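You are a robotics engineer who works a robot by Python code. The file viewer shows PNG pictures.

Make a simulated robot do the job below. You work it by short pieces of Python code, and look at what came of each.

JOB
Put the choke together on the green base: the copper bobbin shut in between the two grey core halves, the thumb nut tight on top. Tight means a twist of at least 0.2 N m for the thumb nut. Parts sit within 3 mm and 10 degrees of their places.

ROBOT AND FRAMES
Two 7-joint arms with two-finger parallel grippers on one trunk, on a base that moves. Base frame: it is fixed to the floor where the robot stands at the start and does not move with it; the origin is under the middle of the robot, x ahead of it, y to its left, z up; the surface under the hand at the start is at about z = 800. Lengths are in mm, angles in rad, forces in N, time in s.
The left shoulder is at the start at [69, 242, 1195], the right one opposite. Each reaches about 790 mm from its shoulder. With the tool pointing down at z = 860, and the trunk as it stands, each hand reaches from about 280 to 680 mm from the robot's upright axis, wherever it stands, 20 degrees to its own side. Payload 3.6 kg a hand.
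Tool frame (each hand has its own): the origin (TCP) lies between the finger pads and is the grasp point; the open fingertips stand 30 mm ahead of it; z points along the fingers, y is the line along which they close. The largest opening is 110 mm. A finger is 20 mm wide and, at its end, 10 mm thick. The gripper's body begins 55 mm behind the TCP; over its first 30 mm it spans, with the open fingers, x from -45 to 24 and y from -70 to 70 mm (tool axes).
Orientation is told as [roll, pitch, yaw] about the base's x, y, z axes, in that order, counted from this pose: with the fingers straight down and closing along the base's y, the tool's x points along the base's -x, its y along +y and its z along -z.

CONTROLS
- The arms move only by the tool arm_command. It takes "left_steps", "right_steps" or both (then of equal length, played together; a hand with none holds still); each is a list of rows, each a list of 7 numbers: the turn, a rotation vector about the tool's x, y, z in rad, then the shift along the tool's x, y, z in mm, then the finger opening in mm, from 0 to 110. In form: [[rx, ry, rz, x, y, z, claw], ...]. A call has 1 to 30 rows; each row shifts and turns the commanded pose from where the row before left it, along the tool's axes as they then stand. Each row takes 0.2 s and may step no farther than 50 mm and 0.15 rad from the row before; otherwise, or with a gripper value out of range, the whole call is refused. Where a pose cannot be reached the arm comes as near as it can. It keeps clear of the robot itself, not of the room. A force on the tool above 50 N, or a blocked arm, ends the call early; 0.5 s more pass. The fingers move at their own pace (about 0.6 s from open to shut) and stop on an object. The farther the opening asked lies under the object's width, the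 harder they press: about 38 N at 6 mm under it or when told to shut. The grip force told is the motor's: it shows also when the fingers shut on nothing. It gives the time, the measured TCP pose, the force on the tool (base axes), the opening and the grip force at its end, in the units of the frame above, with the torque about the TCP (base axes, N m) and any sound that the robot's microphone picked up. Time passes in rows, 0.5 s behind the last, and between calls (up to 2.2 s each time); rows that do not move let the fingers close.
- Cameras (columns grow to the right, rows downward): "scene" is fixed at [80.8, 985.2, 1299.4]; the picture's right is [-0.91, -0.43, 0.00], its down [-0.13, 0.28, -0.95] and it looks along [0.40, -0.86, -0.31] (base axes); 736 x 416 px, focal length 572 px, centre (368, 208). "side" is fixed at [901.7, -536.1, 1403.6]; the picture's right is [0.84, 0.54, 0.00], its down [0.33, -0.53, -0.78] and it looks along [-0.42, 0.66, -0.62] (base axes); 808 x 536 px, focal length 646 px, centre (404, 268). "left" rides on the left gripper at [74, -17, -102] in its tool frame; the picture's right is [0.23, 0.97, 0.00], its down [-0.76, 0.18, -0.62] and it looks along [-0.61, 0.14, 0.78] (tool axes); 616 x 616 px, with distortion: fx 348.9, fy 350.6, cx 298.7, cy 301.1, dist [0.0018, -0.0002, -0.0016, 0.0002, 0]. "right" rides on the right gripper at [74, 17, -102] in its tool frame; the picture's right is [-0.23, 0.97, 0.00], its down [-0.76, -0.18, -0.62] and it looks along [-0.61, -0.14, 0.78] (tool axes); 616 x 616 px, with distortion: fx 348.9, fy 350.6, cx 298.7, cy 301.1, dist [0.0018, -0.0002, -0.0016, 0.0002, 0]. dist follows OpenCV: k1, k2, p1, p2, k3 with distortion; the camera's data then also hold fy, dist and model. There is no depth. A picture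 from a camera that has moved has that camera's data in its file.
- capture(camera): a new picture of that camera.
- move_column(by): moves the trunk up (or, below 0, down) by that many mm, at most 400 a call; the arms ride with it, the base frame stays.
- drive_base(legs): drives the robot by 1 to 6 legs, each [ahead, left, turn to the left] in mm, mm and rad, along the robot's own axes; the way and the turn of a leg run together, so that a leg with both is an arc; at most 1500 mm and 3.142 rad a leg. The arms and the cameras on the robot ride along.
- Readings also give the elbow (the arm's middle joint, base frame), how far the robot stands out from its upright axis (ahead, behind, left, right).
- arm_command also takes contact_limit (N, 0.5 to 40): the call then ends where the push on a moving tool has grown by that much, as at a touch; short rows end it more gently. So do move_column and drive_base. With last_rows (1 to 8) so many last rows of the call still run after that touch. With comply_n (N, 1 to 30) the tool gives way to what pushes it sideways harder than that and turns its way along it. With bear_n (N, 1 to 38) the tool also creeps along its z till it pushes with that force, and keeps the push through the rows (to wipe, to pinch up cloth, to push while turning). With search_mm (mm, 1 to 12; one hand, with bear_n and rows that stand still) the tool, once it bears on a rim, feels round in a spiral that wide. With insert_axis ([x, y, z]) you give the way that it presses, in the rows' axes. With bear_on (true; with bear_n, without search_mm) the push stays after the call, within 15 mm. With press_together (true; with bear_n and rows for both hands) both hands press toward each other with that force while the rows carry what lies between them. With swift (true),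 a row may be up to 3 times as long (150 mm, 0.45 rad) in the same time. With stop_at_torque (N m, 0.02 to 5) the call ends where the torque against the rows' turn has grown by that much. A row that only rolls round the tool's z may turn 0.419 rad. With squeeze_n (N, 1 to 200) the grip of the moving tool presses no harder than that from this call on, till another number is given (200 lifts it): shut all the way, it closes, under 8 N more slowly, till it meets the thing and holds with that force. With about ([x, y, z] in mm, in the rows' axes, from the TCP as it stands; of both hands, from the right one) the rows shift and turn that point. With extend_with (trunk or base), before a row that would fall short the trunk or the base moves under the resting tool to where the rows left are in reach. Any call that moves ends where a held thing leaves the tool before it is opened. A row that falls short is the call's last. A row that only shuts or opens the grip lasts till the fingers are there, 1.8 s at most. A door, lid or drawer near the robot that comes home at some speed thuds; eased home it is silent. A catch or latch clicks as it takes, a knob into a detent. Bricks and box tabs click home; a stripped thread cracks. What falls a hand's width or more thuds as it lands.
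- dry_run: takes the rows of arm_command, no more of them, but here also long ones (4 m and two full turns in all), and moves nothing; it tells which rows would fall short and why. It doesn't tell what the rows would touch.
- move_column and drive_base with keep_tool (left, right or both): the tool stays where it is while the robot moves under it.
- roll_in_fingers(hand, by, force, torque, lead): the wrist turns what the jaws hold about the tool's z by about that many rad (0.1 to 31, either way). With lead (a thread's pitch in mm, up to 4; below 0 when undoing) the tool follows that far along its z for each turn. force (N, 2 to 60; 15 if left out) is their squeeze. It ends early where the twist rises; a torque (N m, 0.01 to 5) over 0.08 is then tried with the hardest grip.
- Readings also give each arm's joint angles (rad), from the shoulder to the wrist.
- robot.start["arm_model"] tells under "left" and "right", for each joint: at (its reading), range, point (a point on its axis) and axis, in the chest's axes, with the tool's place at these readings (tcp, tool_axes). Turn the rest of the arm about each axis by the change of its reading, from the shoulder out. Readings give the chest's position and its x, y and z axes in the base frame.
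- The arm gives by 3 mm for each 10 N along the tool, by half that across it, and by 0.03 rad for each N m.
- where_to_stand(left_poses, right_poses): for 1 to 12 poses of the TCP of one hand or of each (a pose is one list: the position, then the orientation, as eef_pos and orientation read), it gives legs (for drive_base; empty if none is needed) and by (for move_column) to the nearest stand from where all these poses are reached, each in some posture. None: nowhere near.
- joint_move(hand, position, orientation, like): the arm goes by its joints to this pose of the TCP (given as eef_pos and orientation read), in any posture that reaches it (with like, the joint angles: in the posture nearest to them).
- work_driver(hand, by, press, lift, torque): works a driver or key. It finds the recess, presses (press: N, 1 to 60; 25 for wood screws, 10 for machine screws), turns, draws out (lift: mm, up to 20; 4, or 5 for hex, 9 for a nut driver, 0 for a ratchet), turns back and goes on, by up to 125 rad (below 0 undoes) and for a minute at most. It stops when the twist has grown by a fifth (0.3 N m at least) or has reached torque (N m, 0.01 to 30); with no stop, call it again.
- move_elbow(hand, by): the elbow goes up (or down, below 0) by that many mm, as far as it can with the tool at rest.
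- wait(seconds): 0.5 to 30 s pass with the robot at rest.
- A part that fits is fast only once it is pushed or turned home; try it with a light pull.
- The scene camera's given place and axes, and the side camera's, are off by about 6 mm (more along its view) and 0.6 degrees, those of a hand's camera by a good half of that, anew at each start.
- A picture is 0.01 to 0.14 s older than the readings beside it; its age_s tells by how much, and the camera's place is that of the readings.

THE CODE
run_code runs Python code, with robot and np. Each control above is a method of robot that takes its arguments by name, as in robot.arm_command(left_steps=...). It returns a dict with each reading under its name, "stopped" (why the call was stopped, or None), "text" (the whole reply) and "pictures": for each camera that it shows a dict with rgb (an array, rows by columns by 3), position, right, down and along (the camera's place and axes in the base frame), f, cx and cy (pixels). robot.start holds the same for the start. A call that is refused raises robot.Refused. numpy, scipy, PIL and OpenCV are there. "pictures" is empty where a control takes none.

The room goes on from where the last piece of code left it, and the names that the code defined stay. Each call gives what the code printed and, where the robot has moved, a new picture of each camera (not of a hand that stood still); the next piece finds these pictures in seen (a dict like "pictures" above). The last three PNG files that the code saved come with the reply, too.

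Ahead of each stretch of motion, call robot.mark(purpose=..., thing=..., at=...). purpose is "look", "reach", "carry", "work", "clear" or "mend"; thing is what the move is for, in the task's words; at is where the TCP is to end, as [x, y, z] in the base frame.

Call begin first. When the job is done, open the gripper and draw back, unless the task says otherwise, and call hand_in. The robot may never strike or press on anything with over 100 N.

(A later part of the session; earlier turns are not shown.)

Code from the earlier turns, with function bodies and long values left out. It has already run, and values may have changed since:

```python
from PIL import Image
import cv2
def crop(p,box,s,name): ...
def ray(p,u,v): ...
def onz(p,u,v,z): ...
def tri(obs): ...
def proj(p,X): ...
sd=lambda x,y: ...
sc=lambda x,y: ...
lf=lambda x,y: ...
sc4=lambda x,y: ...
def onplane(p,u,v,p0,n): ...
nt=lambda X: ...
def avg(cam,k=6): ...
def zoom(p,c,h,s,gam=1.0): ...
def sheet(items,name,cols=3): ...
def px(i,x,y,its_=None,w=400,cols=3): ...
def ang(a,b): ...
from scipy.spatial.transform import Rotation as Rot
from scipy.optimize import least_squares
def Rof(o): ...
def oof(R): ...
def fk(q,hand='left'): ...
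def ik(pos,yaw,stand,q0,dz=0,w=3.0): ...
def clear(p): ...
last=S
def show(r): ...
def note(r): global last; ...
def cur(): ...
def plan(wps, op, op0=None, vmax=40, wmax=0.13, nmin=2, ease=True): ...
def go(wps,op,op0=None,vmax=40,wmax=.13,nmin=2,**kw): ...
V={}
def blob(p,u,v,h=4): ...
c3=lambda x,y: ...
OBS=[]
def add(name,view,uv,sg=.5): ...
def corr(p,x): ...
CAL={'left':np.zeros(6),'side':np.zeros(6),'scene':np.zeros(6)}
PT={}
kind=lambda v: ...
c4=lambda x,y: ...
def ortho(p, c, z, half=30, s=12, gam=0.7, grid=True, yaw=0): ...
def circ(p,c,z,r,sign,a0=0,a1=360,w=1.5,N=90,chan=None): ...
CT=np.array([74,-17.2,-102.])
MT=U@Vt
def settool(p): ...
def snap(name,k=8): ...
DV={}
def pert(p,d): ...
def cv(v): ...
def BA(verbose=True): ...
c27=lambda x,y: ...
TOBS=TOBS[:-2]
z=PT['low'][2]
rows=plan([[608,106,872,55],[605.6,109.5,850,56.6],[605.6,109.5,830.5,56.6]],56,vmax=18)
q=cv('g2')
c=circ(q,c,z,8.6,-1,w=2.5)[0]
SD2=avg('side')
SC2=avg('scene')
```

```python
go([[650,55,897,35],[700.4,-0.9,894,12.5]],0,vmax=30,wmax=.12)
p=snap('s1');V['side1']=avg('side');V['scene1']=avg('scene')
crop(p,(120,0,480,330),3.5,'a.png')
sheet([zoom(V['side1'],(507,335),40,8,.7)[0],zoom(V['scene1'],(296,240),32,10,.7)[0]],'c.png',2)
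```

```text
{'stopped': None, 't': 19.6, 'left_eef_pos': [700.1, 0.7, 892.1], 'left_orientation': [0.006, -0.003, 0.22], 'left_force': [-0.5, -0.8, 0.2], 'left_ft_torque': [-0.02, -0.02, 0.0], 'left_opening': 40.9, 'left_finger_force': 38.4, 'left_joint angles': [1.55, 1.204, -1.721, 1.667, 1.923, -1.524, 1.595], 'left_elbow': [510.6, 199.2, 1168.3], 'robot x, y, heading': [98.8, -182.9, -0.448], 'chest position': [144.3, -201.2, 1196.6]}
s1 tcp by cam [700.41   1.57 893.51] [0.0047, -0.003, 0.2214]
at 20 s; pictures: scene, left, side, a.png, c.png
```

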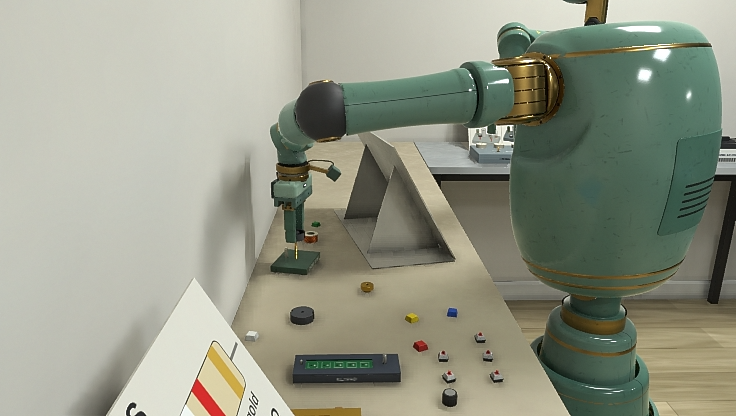

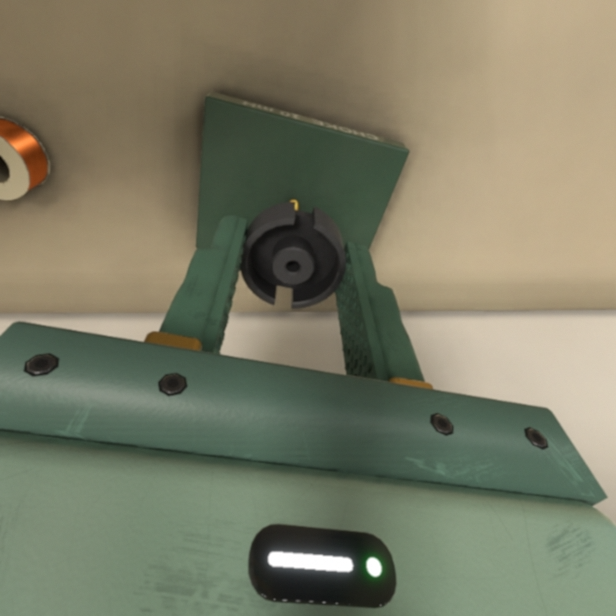

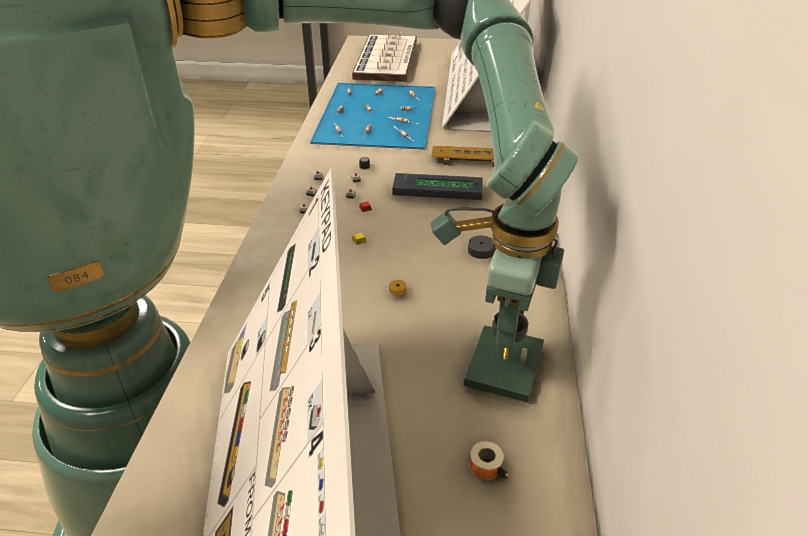

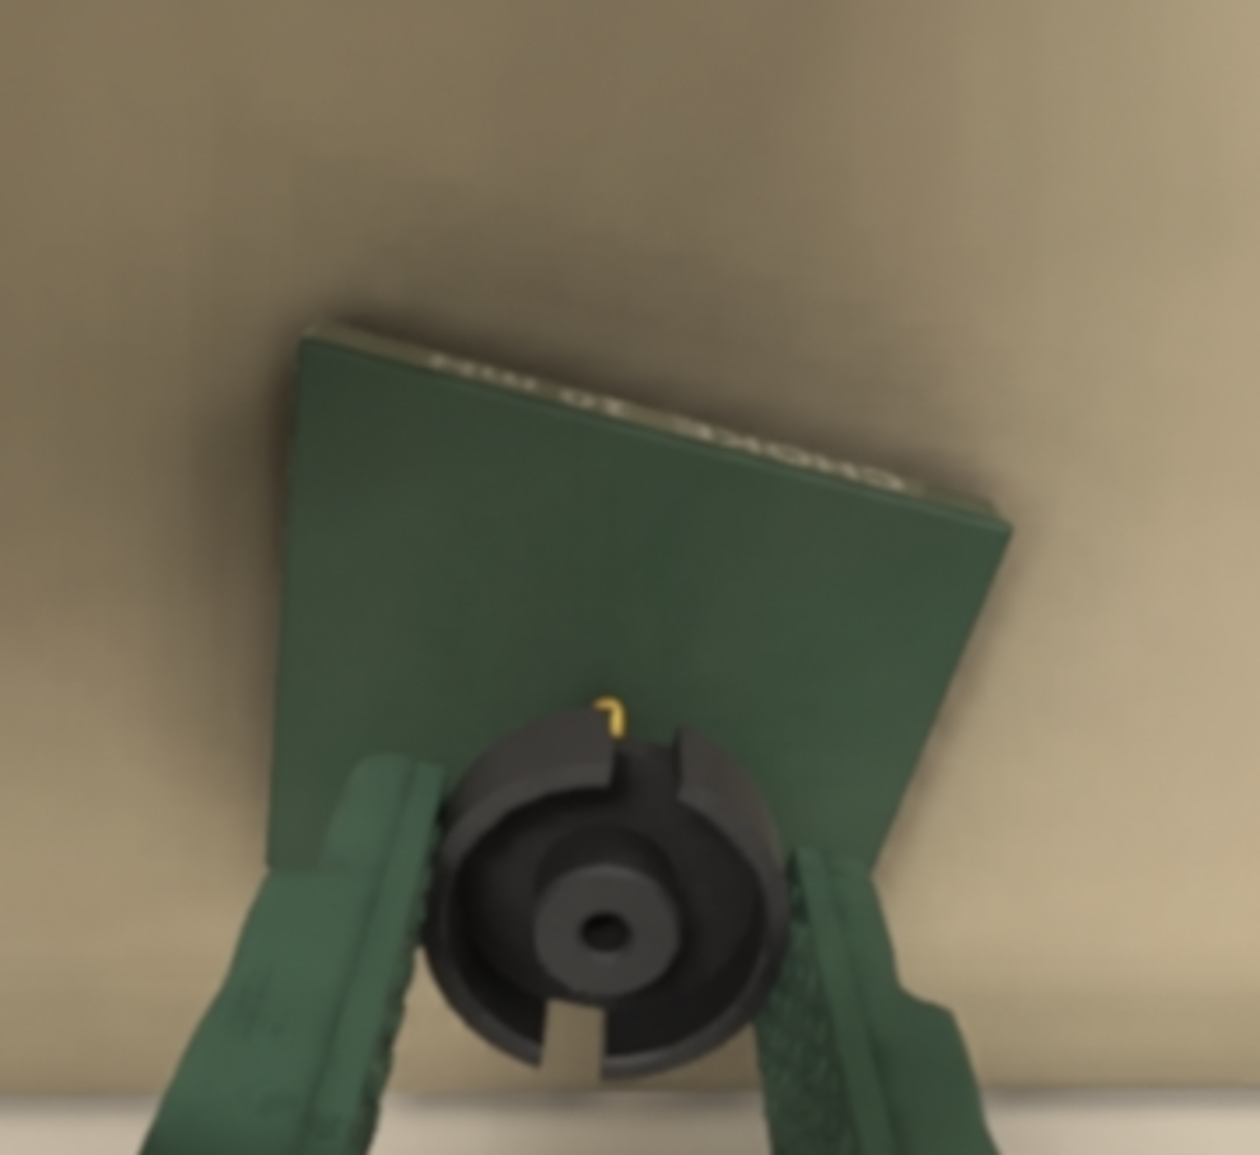

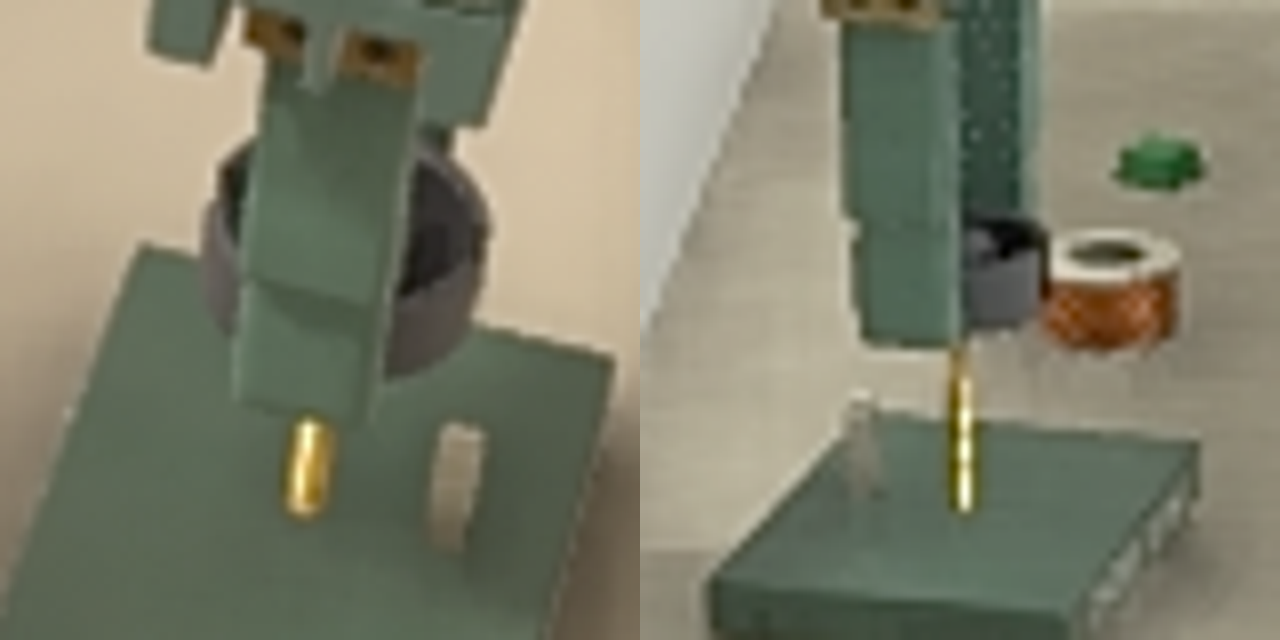

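```python
c35=lambda x,y:(120+x/3.5-.5,y/3.5-.5)
for nm,a in [('sbot',(608,715)),('c4',(302,337)),('c1',(1012,531))]: add(nm,'s1',c35(*a),.5)
BA()
def held(v,dz,r,sign,**k):
    q=cv(v);c0=q['tcp']+q['R']@[0,0,dz];c=circ(q,c0,c0[2],r,sign,w=2.5,**k);return c,q['R'].T@(c[0]-q['tcp'])
for v in('g3','g4','s1'):print(v,held(v,17.5,8.6,-1),held(v,17.5,18.3,1)[0][1])
q=cv('s1');c=held('s1',17.5,8.6,-1)[0][0];print('offset',PT['stop']-c, q['tcp'],oof(q['R']))
def over(v,circles,cen,h,s,gam=.7):
    q=cv(v);im,(x0,y0,s)=zoom(q,cen,h,s,gam);a=np.array(im)
    for c,r in circles:
        th=np.linspace(0,2*np.pi,60);uv=(proj(q,np.array(c)+r*np.c_[np.cos(th),np.sin(th),0*th])+.5-[x0,y0])*s
        for u,w in uv: cv2.circle(a,(int(u),int(w)),1,(255,0,0),-1)
    return Image.fromarray(a)
cs=[(c,21),(c-[0,0,14.5],21),(PT['stop'],2.5),(PT['sbot'],2.5)]
sheet([over('side1',cs,(507,335),40,8),over('scene1',cs,(296,240),32,10),ortho(q,PT['sbot'],PT['sbot'][2],64,5,yaw=12.5),ortho(q,c,c[2],32,10,yaw=12.5)],'c.png',2)
```

```text
left [ 1.65 -0.76 -0.4 ] [ 0.21  0.4  -0.33]
side [-3.28  0.77  1.29] [ 0.1  -0.39  0.11]
scene [3.39 1.5  1.09] [ 0.1   0.54 -0.18]
left sig [0.46 0.47 0.88] [0.14 0.14 0.16]
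bob [ 746.18 -142.08  818.58] [1.21 1.45 1.91]
c1 [650.77  39.89 814.15] [0.5  0.56 1.17]
c2 [726.79  56.79 814.12] [0.78 0.69 1.17]
c3 [748.59 -39.28 814.16] [0.95 0.81 1.18]
c4 [672.15 -56.58 814.14] [0.66 0.66 1.17]
ktop [721.15   5.38 838.03] [0.84 0.66 1.23]
low [607.15 108.63 812.84] [0.43 0.6  1.13]
nut [507.7   49.28 812.44] [0.6  0.69 1.15]
plate [541.84 -50.71 800.94] [0.99 1.09 1.49]
sbot [699.98   0.18 814.15] [0.66 0.6  1.17]
stop [699.97   0.17 852.62] [0.66 0.6  1.11]
up [562.87 202.76 813.29] [0.54 0.74 1.03]
 dv g0 [0.   0.23 0.14] [ 0.06 -0.    0.  ]
 dv h1 [-0.04 -0.09  0.01] [-0.83 -0.11  0.29]
 dv h2 [ 0.95 -0.19  0.49] [-0.13 -0.49 -0.21]
 dv s0 [-1.2   0.57 -0.19] [0.53 0.89 0.35]
 dv s1 [ 0.19 -0.78 -0.42] [-0.71 -0.23  0.33]
 dv start [ 0.01  0.13 -0.09] [0.76 0.12 0.19]
big []
g3 ((array([605.45, 109.61, 812.6 ]), 8.7, 0.13, 90), array([ 0.62, -0.11, 17.5 ])) 18.23
g4 ((array([604.76, 109.03, 853.  ]), 8.73, 0.13, 90), array([ 0.6 , -0.16, 17.5 ])) 18.24
s1 ((array([700.07,   0.64, 875.59]), 8.73, 0.12, 90), array([ 0.6, -0.1, 17.5])) 18.26
offset [ -0.1   -0.47 -22.97] [700.6    0.79 893.09] [ 0.   -0.    0.22]
at 20 s; pictures: c.png
```

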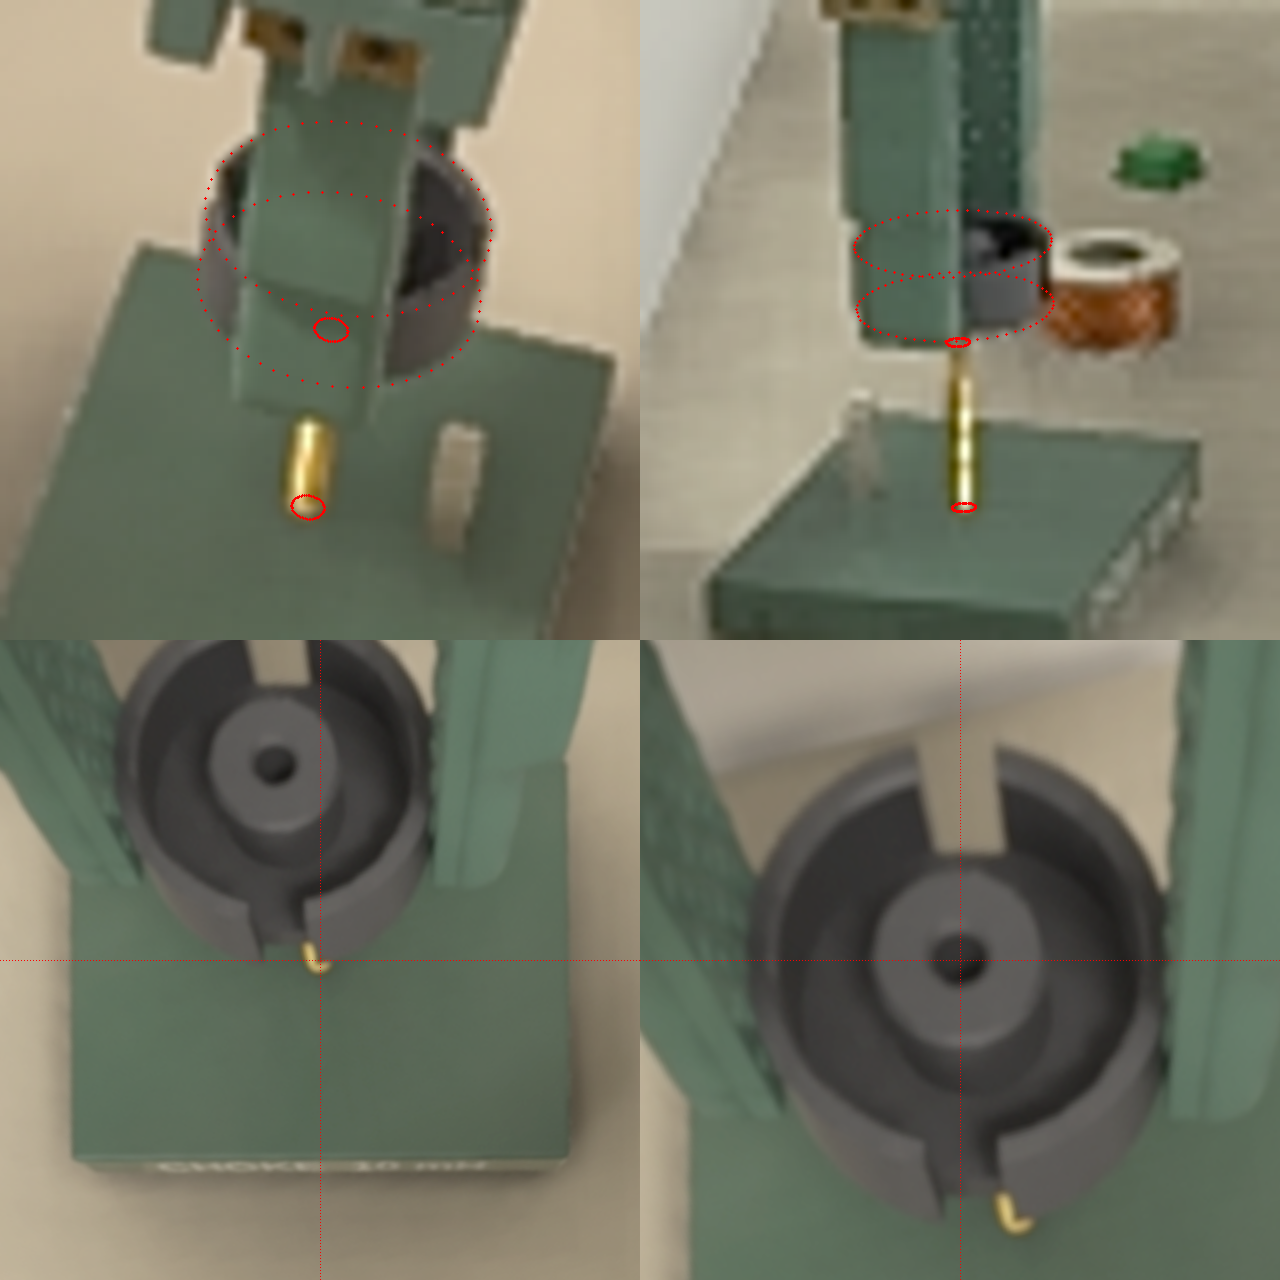

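```python
def rel(steps,op,**kw):
    # steps: [dx,dy,dz(,dyaw_deg)] in base axes; tool taken as upright
    yaw=last['left_orientation'][2];rows=[]
    for s in steps:
        dy=np.radians(s[3]) if len(s)>3 else 0
        rows.append([0,0,-dy,*(Rof([0,0,yaw]).T@np.array(s[:3],float)),op]);yaw+=dy
    return note(robot.arm_command(left_steps=rows,**kw))
r=rel([[-.15,-.5,-3],[0,0,-3]]+[[0,0,-2]]*4+[[0,0,-4]]*7+[[0,0,-2]]*4,0,contact_limit=4)
p=snap('s2')
crop(p,(120,0,480,330),3.5,'a.png')
```

```text
{'stopped': "stopped in row 17 (left hand): the force on the tool changed by as much as was asked; the commanded pose now lies on the row's line, as far along as the tool got", 't': 23.6, 'left_eef_pos': [700.5, -0.8, 845.3], 'left_orientation': [0.004, -0.003, 0.222], 'left_force': [-2.3, 0.8, 0.9], 'left_ft_torque': [-0.03, 0.0, 0.0], 'left_opening': 40.9, 'left_finger_force': 38.0, 'left_joint angles': [1.445, 1.155, -1.73, 1.592, 1.841, -1.393, 1.538], 'left_elbow': [517.0, 190.1, 1151.8], 'robot x, y, heading': [98.8, -182.9, -0.448], 'chest position': [144.0, -201.2, 1196.6]}
s2 tcp by cam [702.13  -0.49 847.29] [0.0046, -0.0015, 0.2226]
at 24 s; pictures: scene, left, side, a.png
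```

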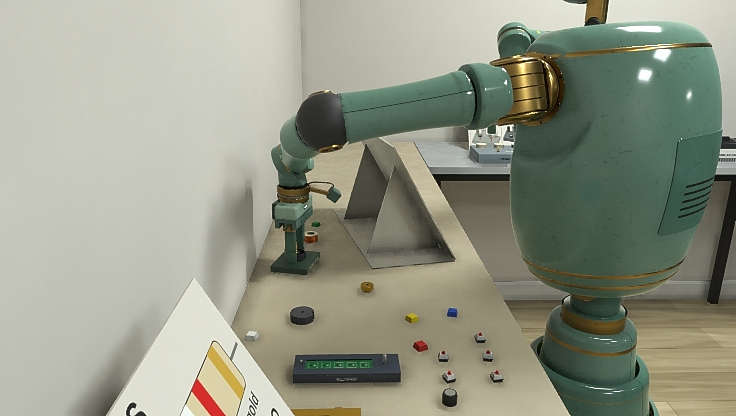

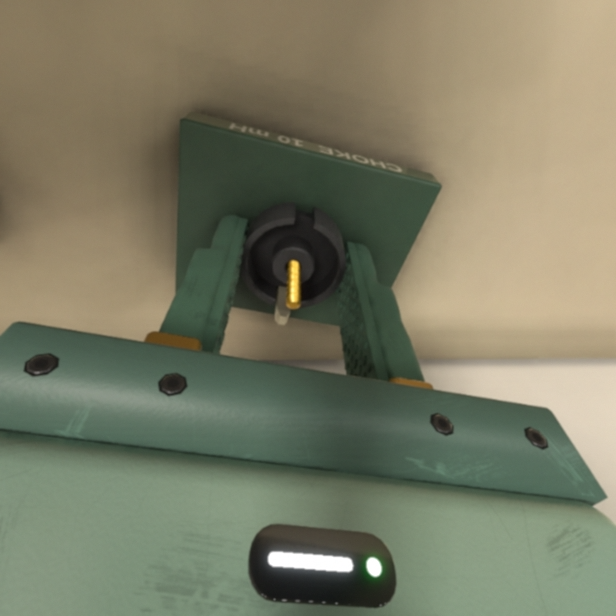

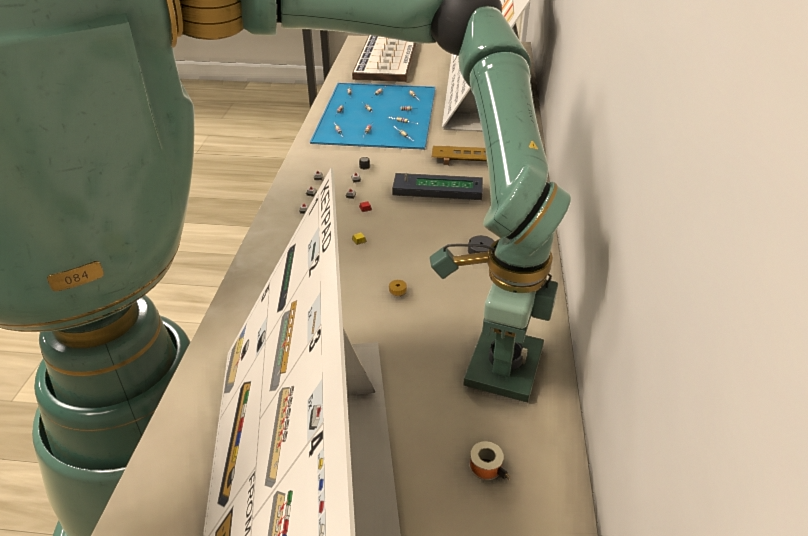

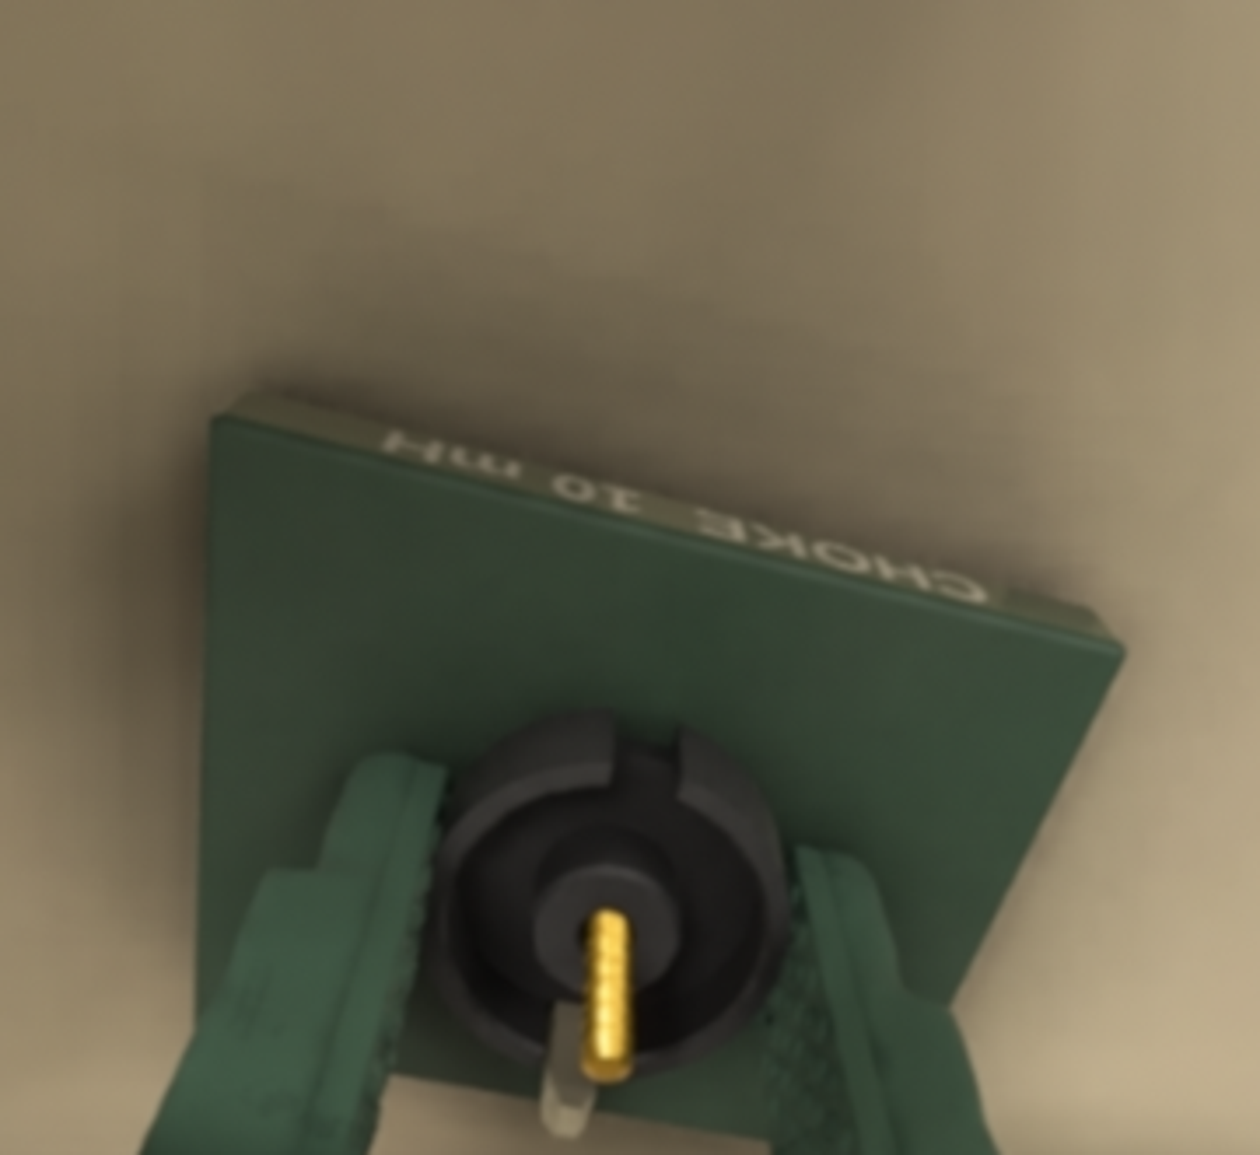

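```python
for nm,a in [('stop',(607,1063)),('c4',(212,418)),('c1',(1126,655))]: add(nm,'s2',c35(*a),.6)
BA(False);print({k:PT[k] for k in('stop','sbot','bob','ktop')},DV['s2'])
V['side2']=avg('side');V['scene2']=avg('scene')
for v,pts in [('s1',[(60,314.5),(150,314.5),(450,312),(600,309)]),('s2',[(470,363),(600,360)]),('s0',[c27(10,603),c27(600,880)])]:
    print(v,[nt(onz(cv(v),u,w,799.5)).round(1) for u,w in pts])
print(nt(PT['stop']),nt(PT['bob']))
def lines(v,segs,cen,h,s,gam=.7):
    q=cv(v);im,(x0,y0,s)=zoom(q,cen,h,s,gam);a=np.array(im)
    for A,B in segs:
        uv=(proj(q,np.linspace(A,B,12))+.5-[x0,y0])*s
        for u,w in uv: cv2.circle(a,(int(u),int(w)),1,(255,0,0),-1)
    return Image.fromarray(a)
import itertools
def box(c,M,h):
    C=[np.array(s) for s in itertools.product((-1,1),repeat=3)]
    return [(c+M@(a*h),c+M@(b*h)) for i,a in enumerate(C) for b in C[:i] if np.abs(a-b).sum()==2]
ims=[]
for hv,vv in [('h1','side'),('s1','side1'),('s2','side2'),('h1','scene'),('s1','scene1'),('s2','scene2')]:
    q=cv(hv);M=q['R']@MT;c=q['tcp']+q['R']@CT-12*M[:,2]
    ims.append(lines(vv,box(c,M,np.array([12,12,12])),proj(cv(vv),c)[0],25,8))
sheet(ims,'a.png')
b=PT['bob']
def tabsegs(tau,z0,z1,w=2.75,r1=25.5):
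    M=Rot.from_euler('z',np.radians(tau)).as_matrix();return box(np.r_[b[:2],(z0+z1)/2]+M@[(17+r1)/2,0,0],M,np.array([(r1-17)/2,w,(z1-z0)/2]))
sheet([over('side2',[(b,17.6),(b,9),(np.r_[b[:2],800],17.6)],(489,461),25,14),lines('side2',tabsegs(-12,804,814),(489,461),25,14)],'b.png',2)
```

```text
{'stop': array([700.19,  -0.19, 853.47]), 'sbot': array([700.2 ,  -0.19, 814.94]), 'bob': array([ 746.53, -142.5 ,  819.48]), 'ktop': array([721.38,   5.01, 838.81])} [-0.69  0.31 -0.85  0.   -0.   -0.  ]
s1 [array([ 720.3, -482.6,  799.5]), array([ 720.2, -416.2,  799.5]), array([ 717.9, -194.7,  799.5]), array([715.3, -85.5, 799.5])]
s2 [array([ 720.4, -198.2,  799.5]), array([ 717.9, -116.6,  799.5])]
s0 [array([ 717.8, -342.8,  799.5]), array([ 716.7, -195.2,  799.5])]
[ 627.98 -309.66  853.47] [ 606.65 -457.79  819.48]
at 24 s; pictures: a.png, b.png
```

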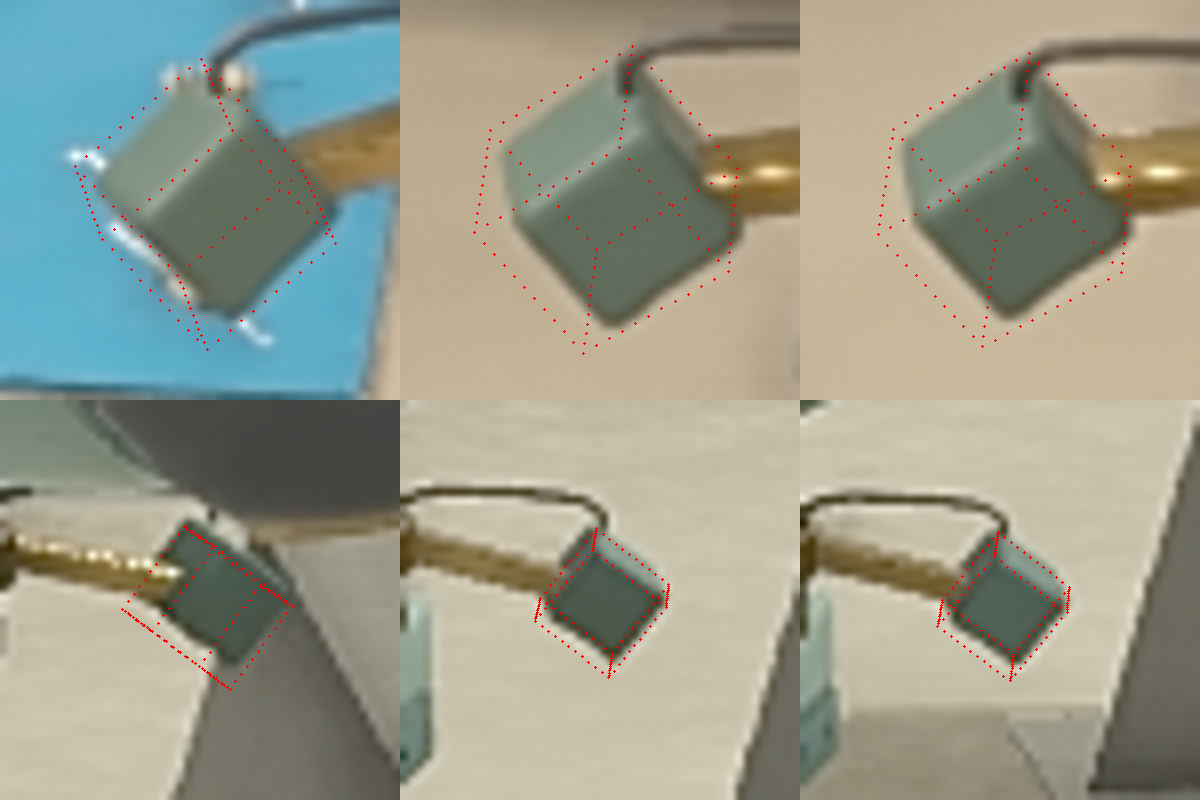

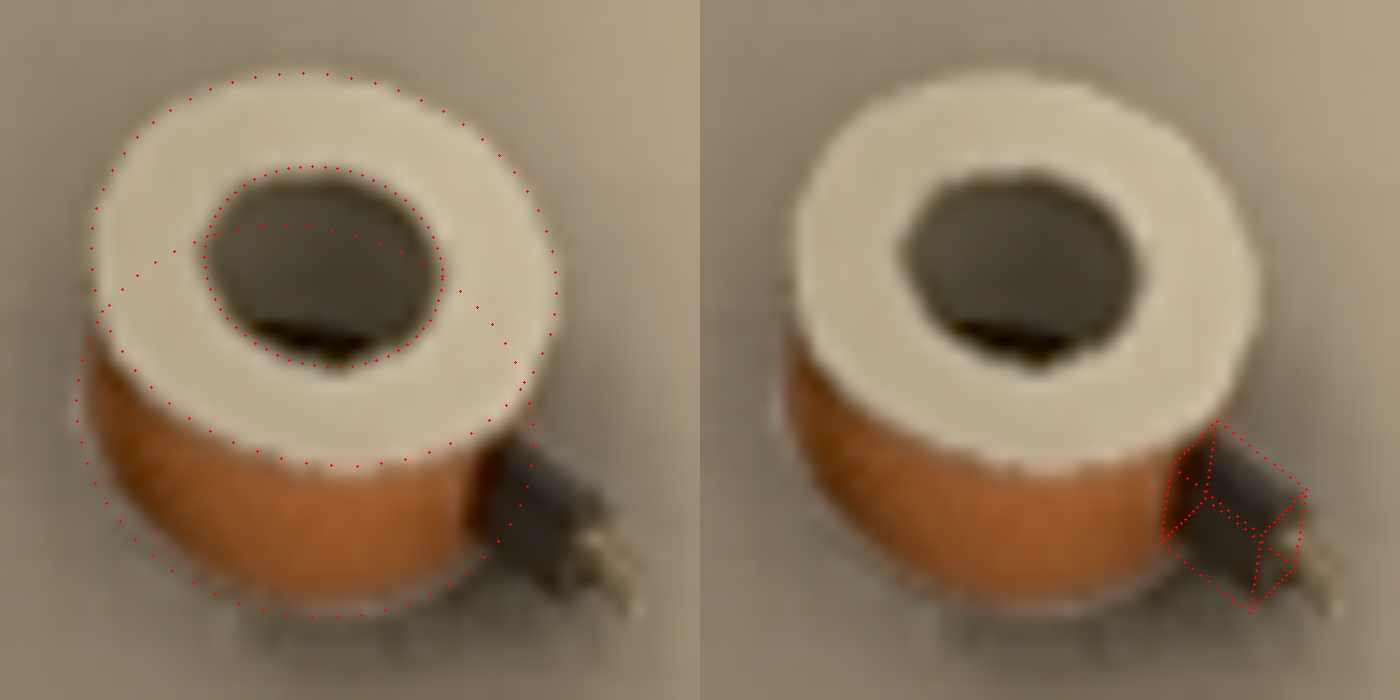

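```python
robot.mark(purpose='clear',thing='lower grey core half',at=[700,-1,893])
note(robot.arm_command(left_steps=[[0,0,0,0,0,0,52]]))
rows=plan([[700.5,-1,875,12.7],[703,-10,899,14],[738,-118,899,32],[746.5,-142.5,872,36]],52,vmax=32)
robot.mark(purpose='reach',thing='copper bobbin',at=[746.5,-142.5,839])
note(robot.arm_command(left_steps=rows))
p=snap('b0');crop(p,(160,110,460,370),4,'a.png')
```

```text
{'stopped': None, 't': 24.1, 'left_eef_pos': [701.0, -1.1, 845.0], 'left_orientation': [0.004, -0.001, 0.222], 'left_force': [-0.5, 0.4, 0.4], 'left_mean force': [-0.61, 0.52, 1.1], 'left_ft_torque': [0.01, -0.01, 0.0], 'left_opening': 51.6, 'left_finger_force': 0.3, 'left_joint angles': [1.445, 1.155, -1.73, 1.59, 1.841, -1.391, 1.536], 'left_elbow': [517.6, 190.6, 1151.0], 'robot x, y, heading': [98.9, -182.9, -0.448], 'chest position': [144.3, -201.3, 1196.6]}
{'stopped': None, 't': 26.5, 'left_eef_pos': [745.4, -141.4, 873.1], 'left_orientation': [-0.005, 0.006, 0.627], 'left_force': [-0.4, 0.3, 0.4], 'left_ft_torque': [0.03, -0.02, 0.01], 'left_opening': 51.6, 'left_finger_force': 0.0, 'left_joint angles': [1.525, 0.745, -1.703, 1.264, 1.969, -1.522, 2.054], 'left_elbow': [573.1, 72.9, 1145.0], 'robot x, y, heading': [98.8, -182.9, -0.448], 'chest position': [144.3, -201.4, 1196.6]}
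b0 tcp by cam [ 746.36 -141.57  873.12] [-0.0045, 0.0055, 0.6287]
at 27 s; pictures: scene, left, side, a.png
```

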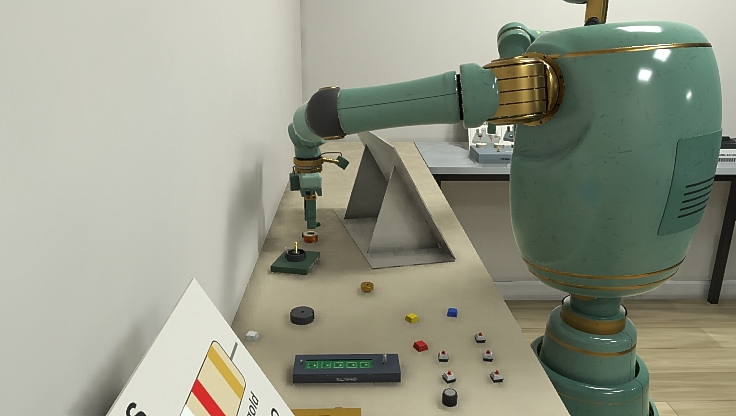

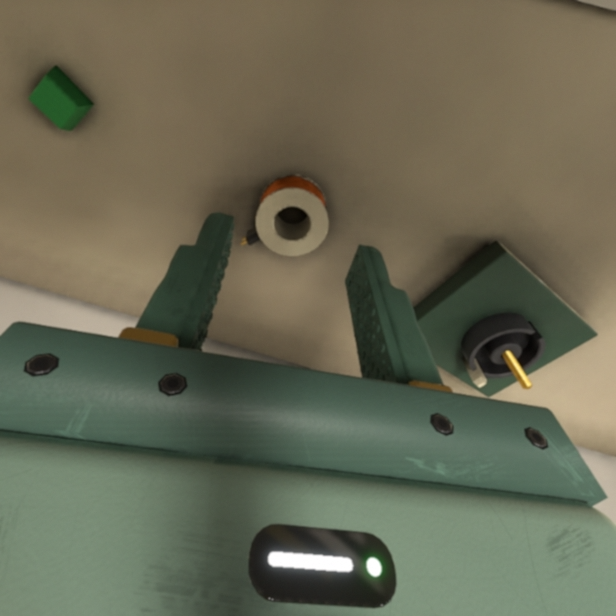

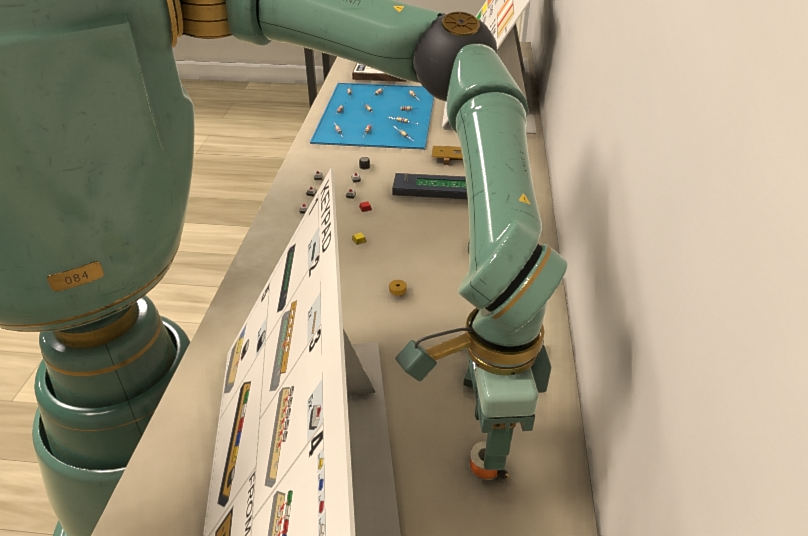

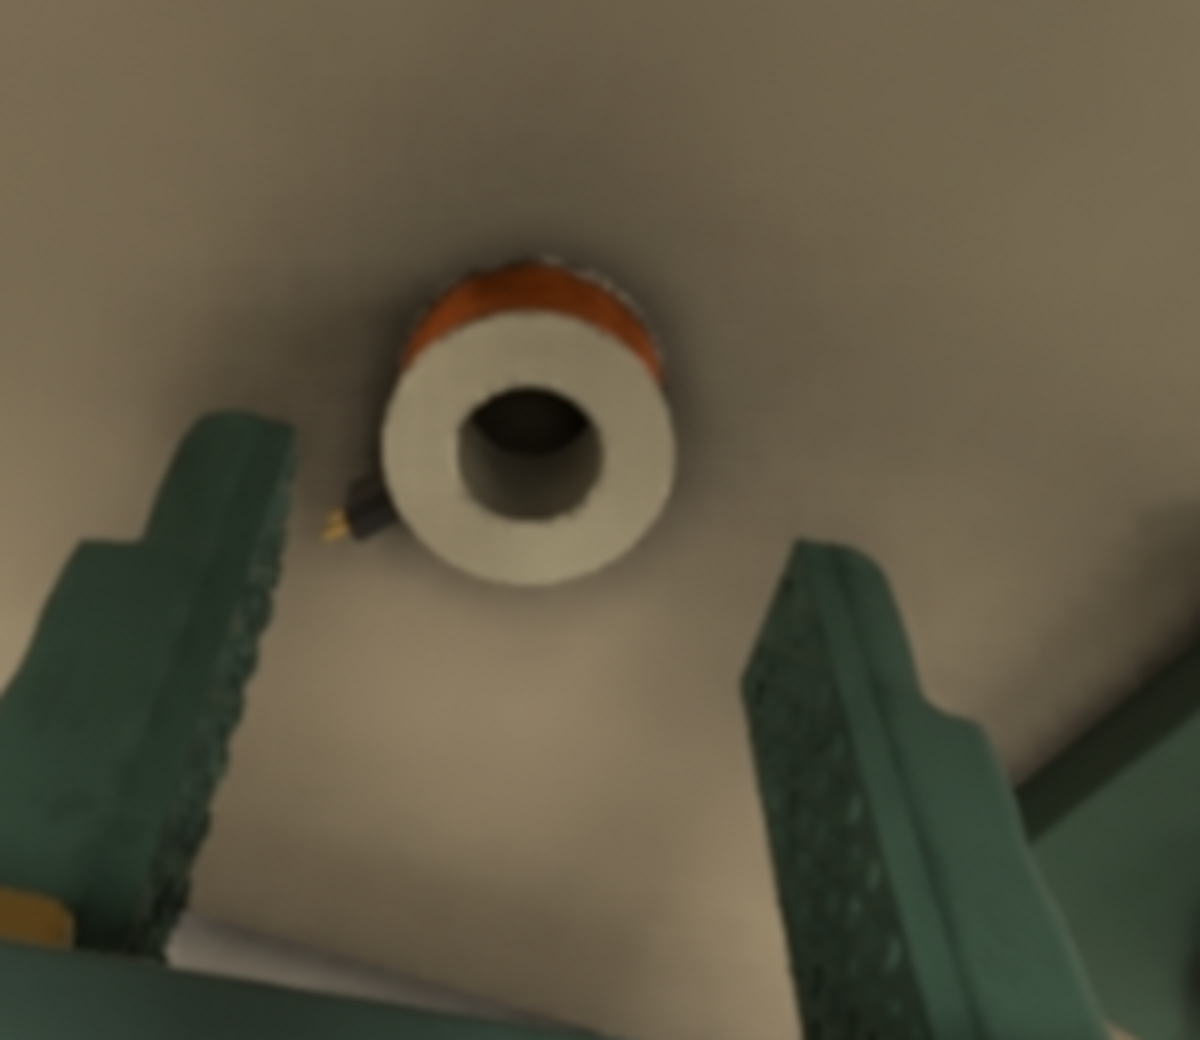

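```python
q=cv('b0');cc=circ(q,PT['bob'],PT['bob'][2],9,1,w=2.5);print(cc,circ(q,PT['bob'],PT['bob'][2],17.6,-1,w=2.5,chan=[0,0,1]))
add('bob','b0',proj(q,cc[0])[0],.3)
crop(V['b0'],(400,220,616,420),6,'a.png')
print(proj(q,np.array([PT[k] for k in('c1','c2','c4','stop')])))
BA(False);q=cv('b0');b=PT['bob'];print(b)
tip=tri([(q,*c4(353,527)),(cv('side2'),464+(1283-700)/14-.5,436+517/14-.5)]);print(tip,ang(b,tip[0]))
tip=tri([(q,*c4(324,541)),(cv('side2'),464+(1328-700)/14-.5,436+568/14-.5)]);print(tip,ang(b,tip[0]))
sheet([ortho(q,b,813.5,35,10,yaw=-12),ortho(cv('side2'),b,813.5,35,10,yaw=-12),over('b0',[(b,17.6),(b,8.9),(b-[0,0,20],17.6),(b-[0,0,20],8.9)],(285,220),50,7),lines('b0',tabsegs(-12,805,813.5,2.2),(265,230),35,10)],'b.png',2)
```

```text
(array([ 745.86, -143.52,  819.48]), 8.82, 0.1, 90) (array([ 745.93, -143.65,  819.48]), 17.73, 0.12, 90)
[[596.18 335.47]
 [488.28 396.74]
 [505.23 252.37]
 [525.54 386.55]]
[ 746.23 -143.08  818.86]
(array([ 771.6 , -149.01,  814.17]), [0.1, 0.1]) (-13.1, 26.1)
(array([ 776.23, -150.08,  813.12]), [0.4, 0.4]) (-13.1, 30.8)
at 27 s; pictures: a.png, b.png
```

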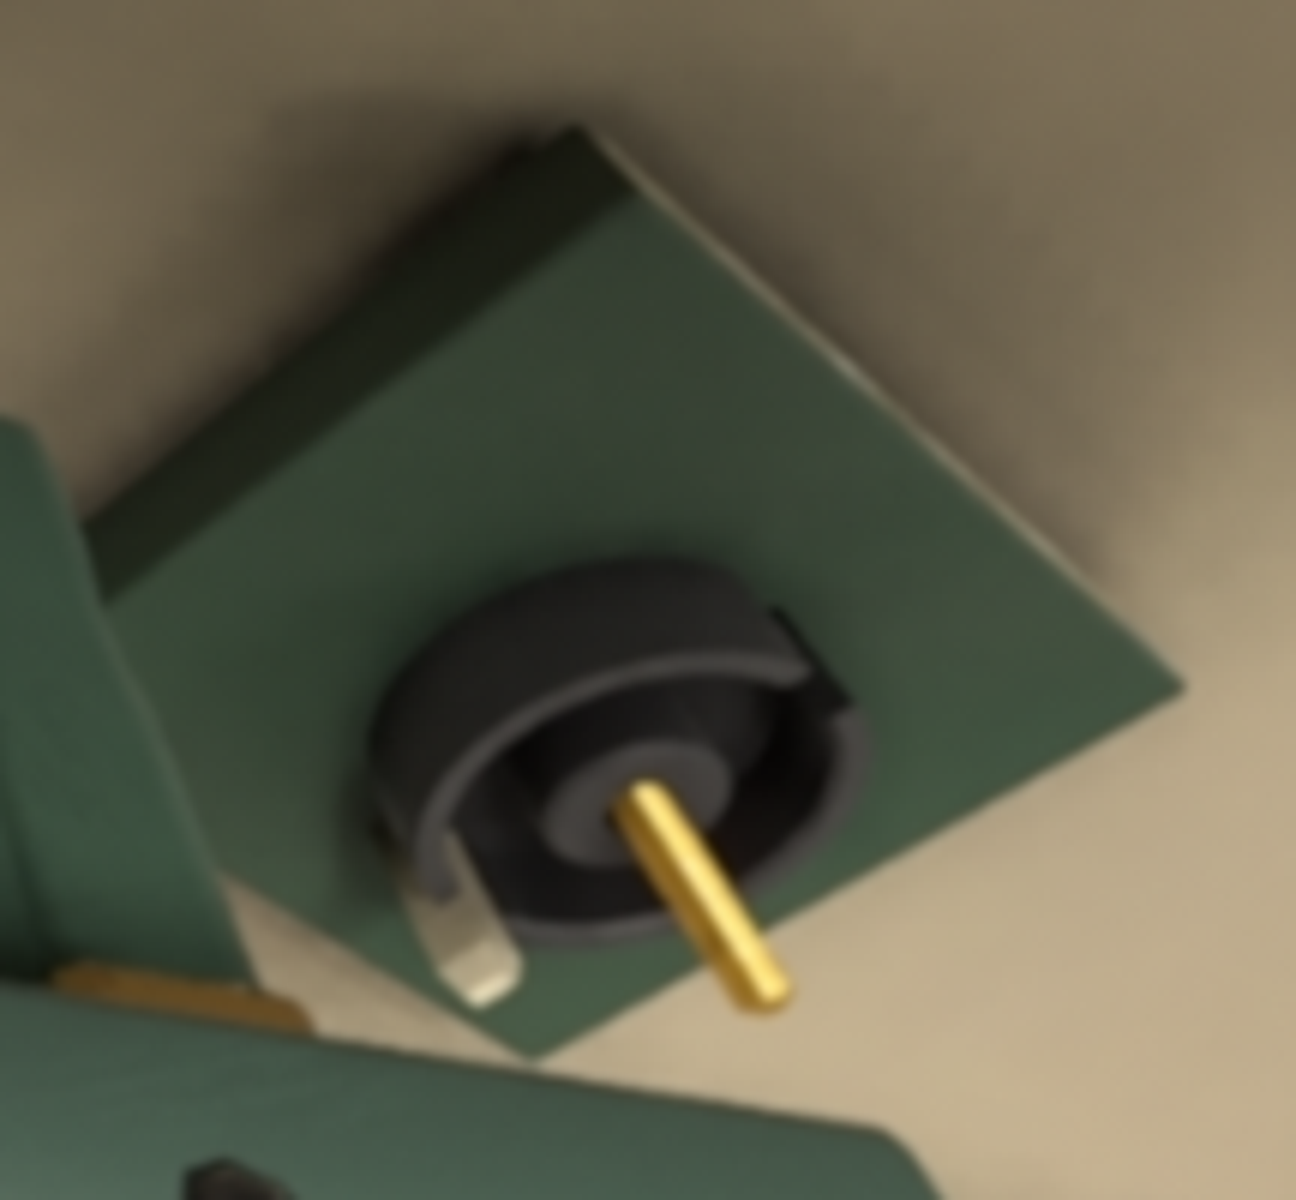

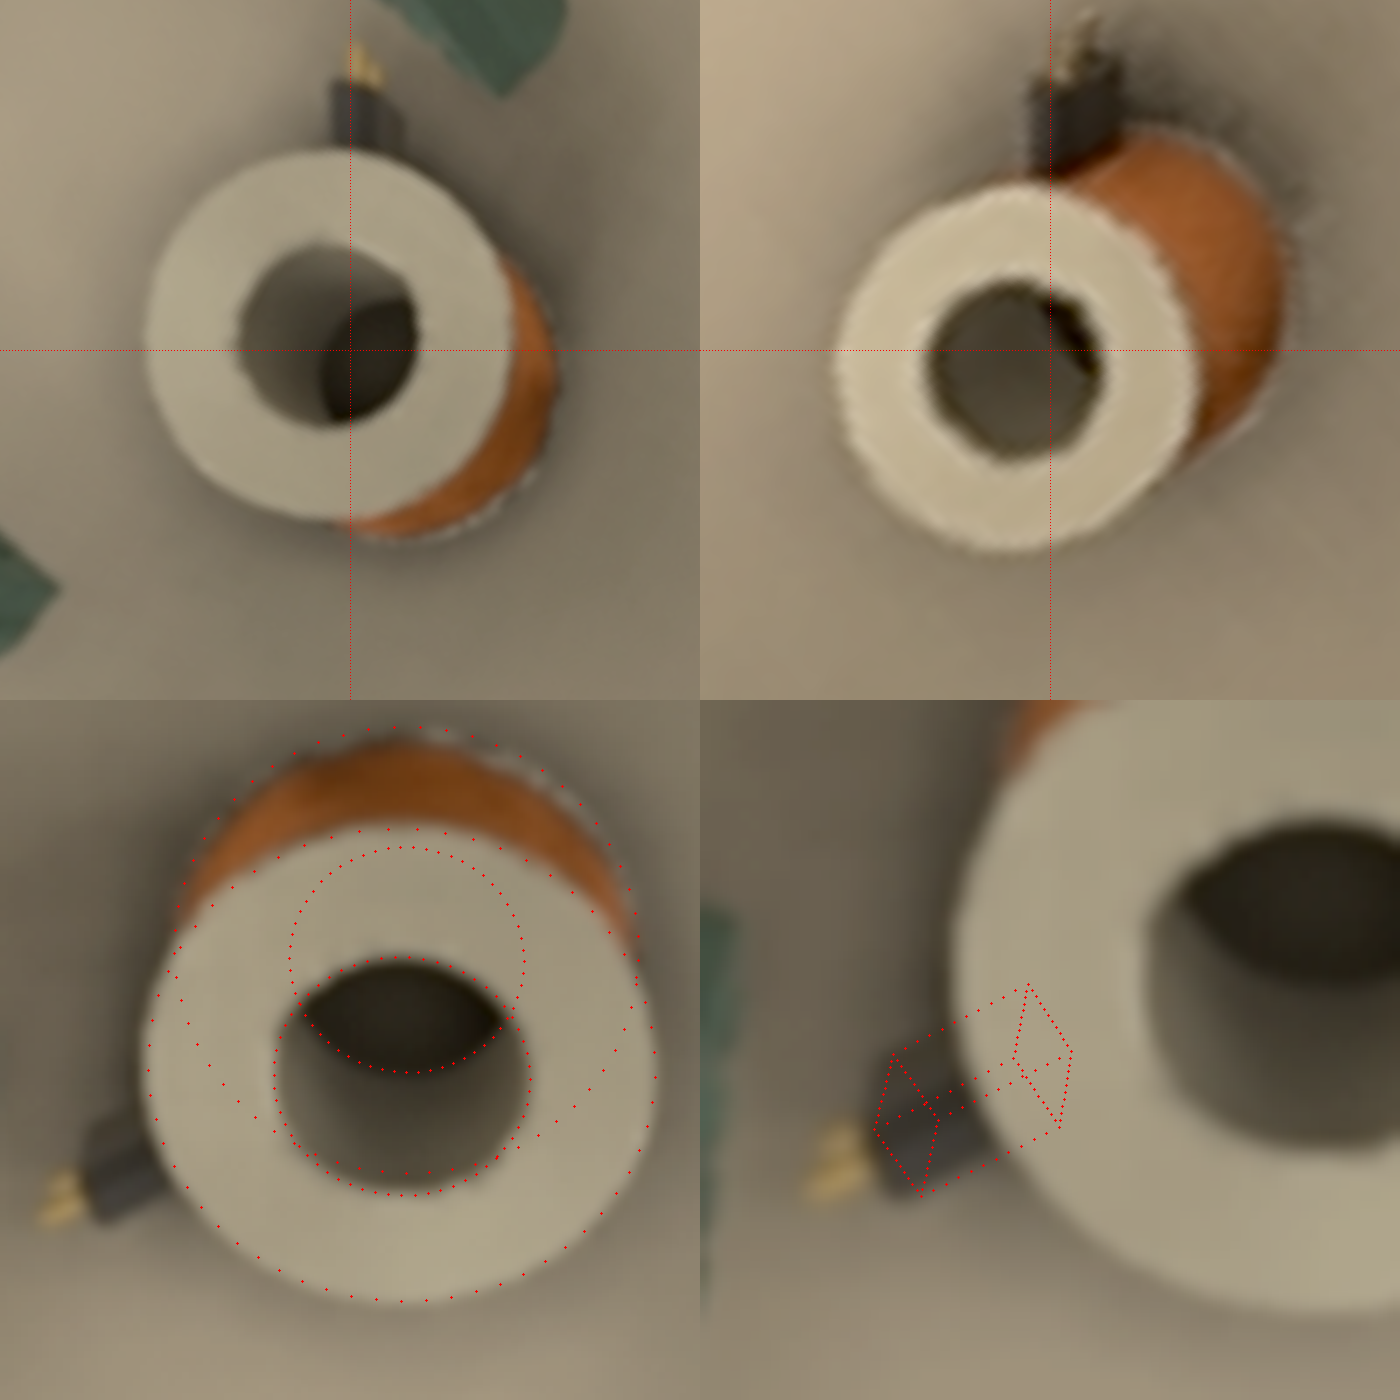

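```python
c6=lambda x,y:(400+x/6-.5,220+y/6-.5)
for nm,a in [('stop',(766,995)),('c4',(637,192)),('c1',(1187,686)),('c2',(533,1064))]: add(nm,'b0',c6(*a),.6)
BA(False);q=cv('b0');b=circ(q,PT['bob'],PT['bob'][2],9,1,w=2.5)[0];print(b,q['tcp'],PT['stop'])
d=np.r_[b[:2],b[2]+19]-q['tcp'];print(d)
tg=cur()[0]+d
go([[*(tg+[0,0,14]),34],[*tg,34]],48,vmax=14)
p=snap('b1');q=cv('b1');c=circ(q,b,b[2],9,1,w=2.5);print(c,q['R'].T@(c[0]-q['tcp']),circ(q,b,b[2],17.6,-1,w=2.5,chan=[0,0,1]))
crop(p,(160,150,460,410),4,'a.png')
```

```text
[ 746.14 -143.3   819.26] [ 746.6  -141.41  873.14] [699.95  -0.33 853.48]
[ -0.45  -1.89 -34.88]
{'stopped': None, 't': 28.4, 'left_eef_pos': [745.6, -142.2, 838.8], 'left_orientation': [0.003, -0.004, 0.594], 'left_force': [-0.1, 0.2, 0.8], 'left_ft_torque': [-0.02, 0.01, 0.02], 'left_opening': 47.8, 'left_finger_force': 0.0, 'left_joint angles': [1.457, 0.705, -1.702, 1.201, 1.911, -1.463, 1.986], 'left_elbow': [567.9, 64.2, 1127.9], 'robot x, y, heading': [98.8, -182.9, -0.448], 'chest position': [144.3, -201.3, 1196.6]}
b1 tcp by cam [ 745.87 -144.4   839.47] [0.0045, -0.004, 0.5925]
(array([ 746.89, -144.76,  819.26]), 8.82, 0.11, 90) [-0.57 -0.96 20.21] (array([ 747.03, -144.27,  819.26]), 18.02, 0.13, 55)
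at 28 s; pictures: scene, left, side, a.png
```

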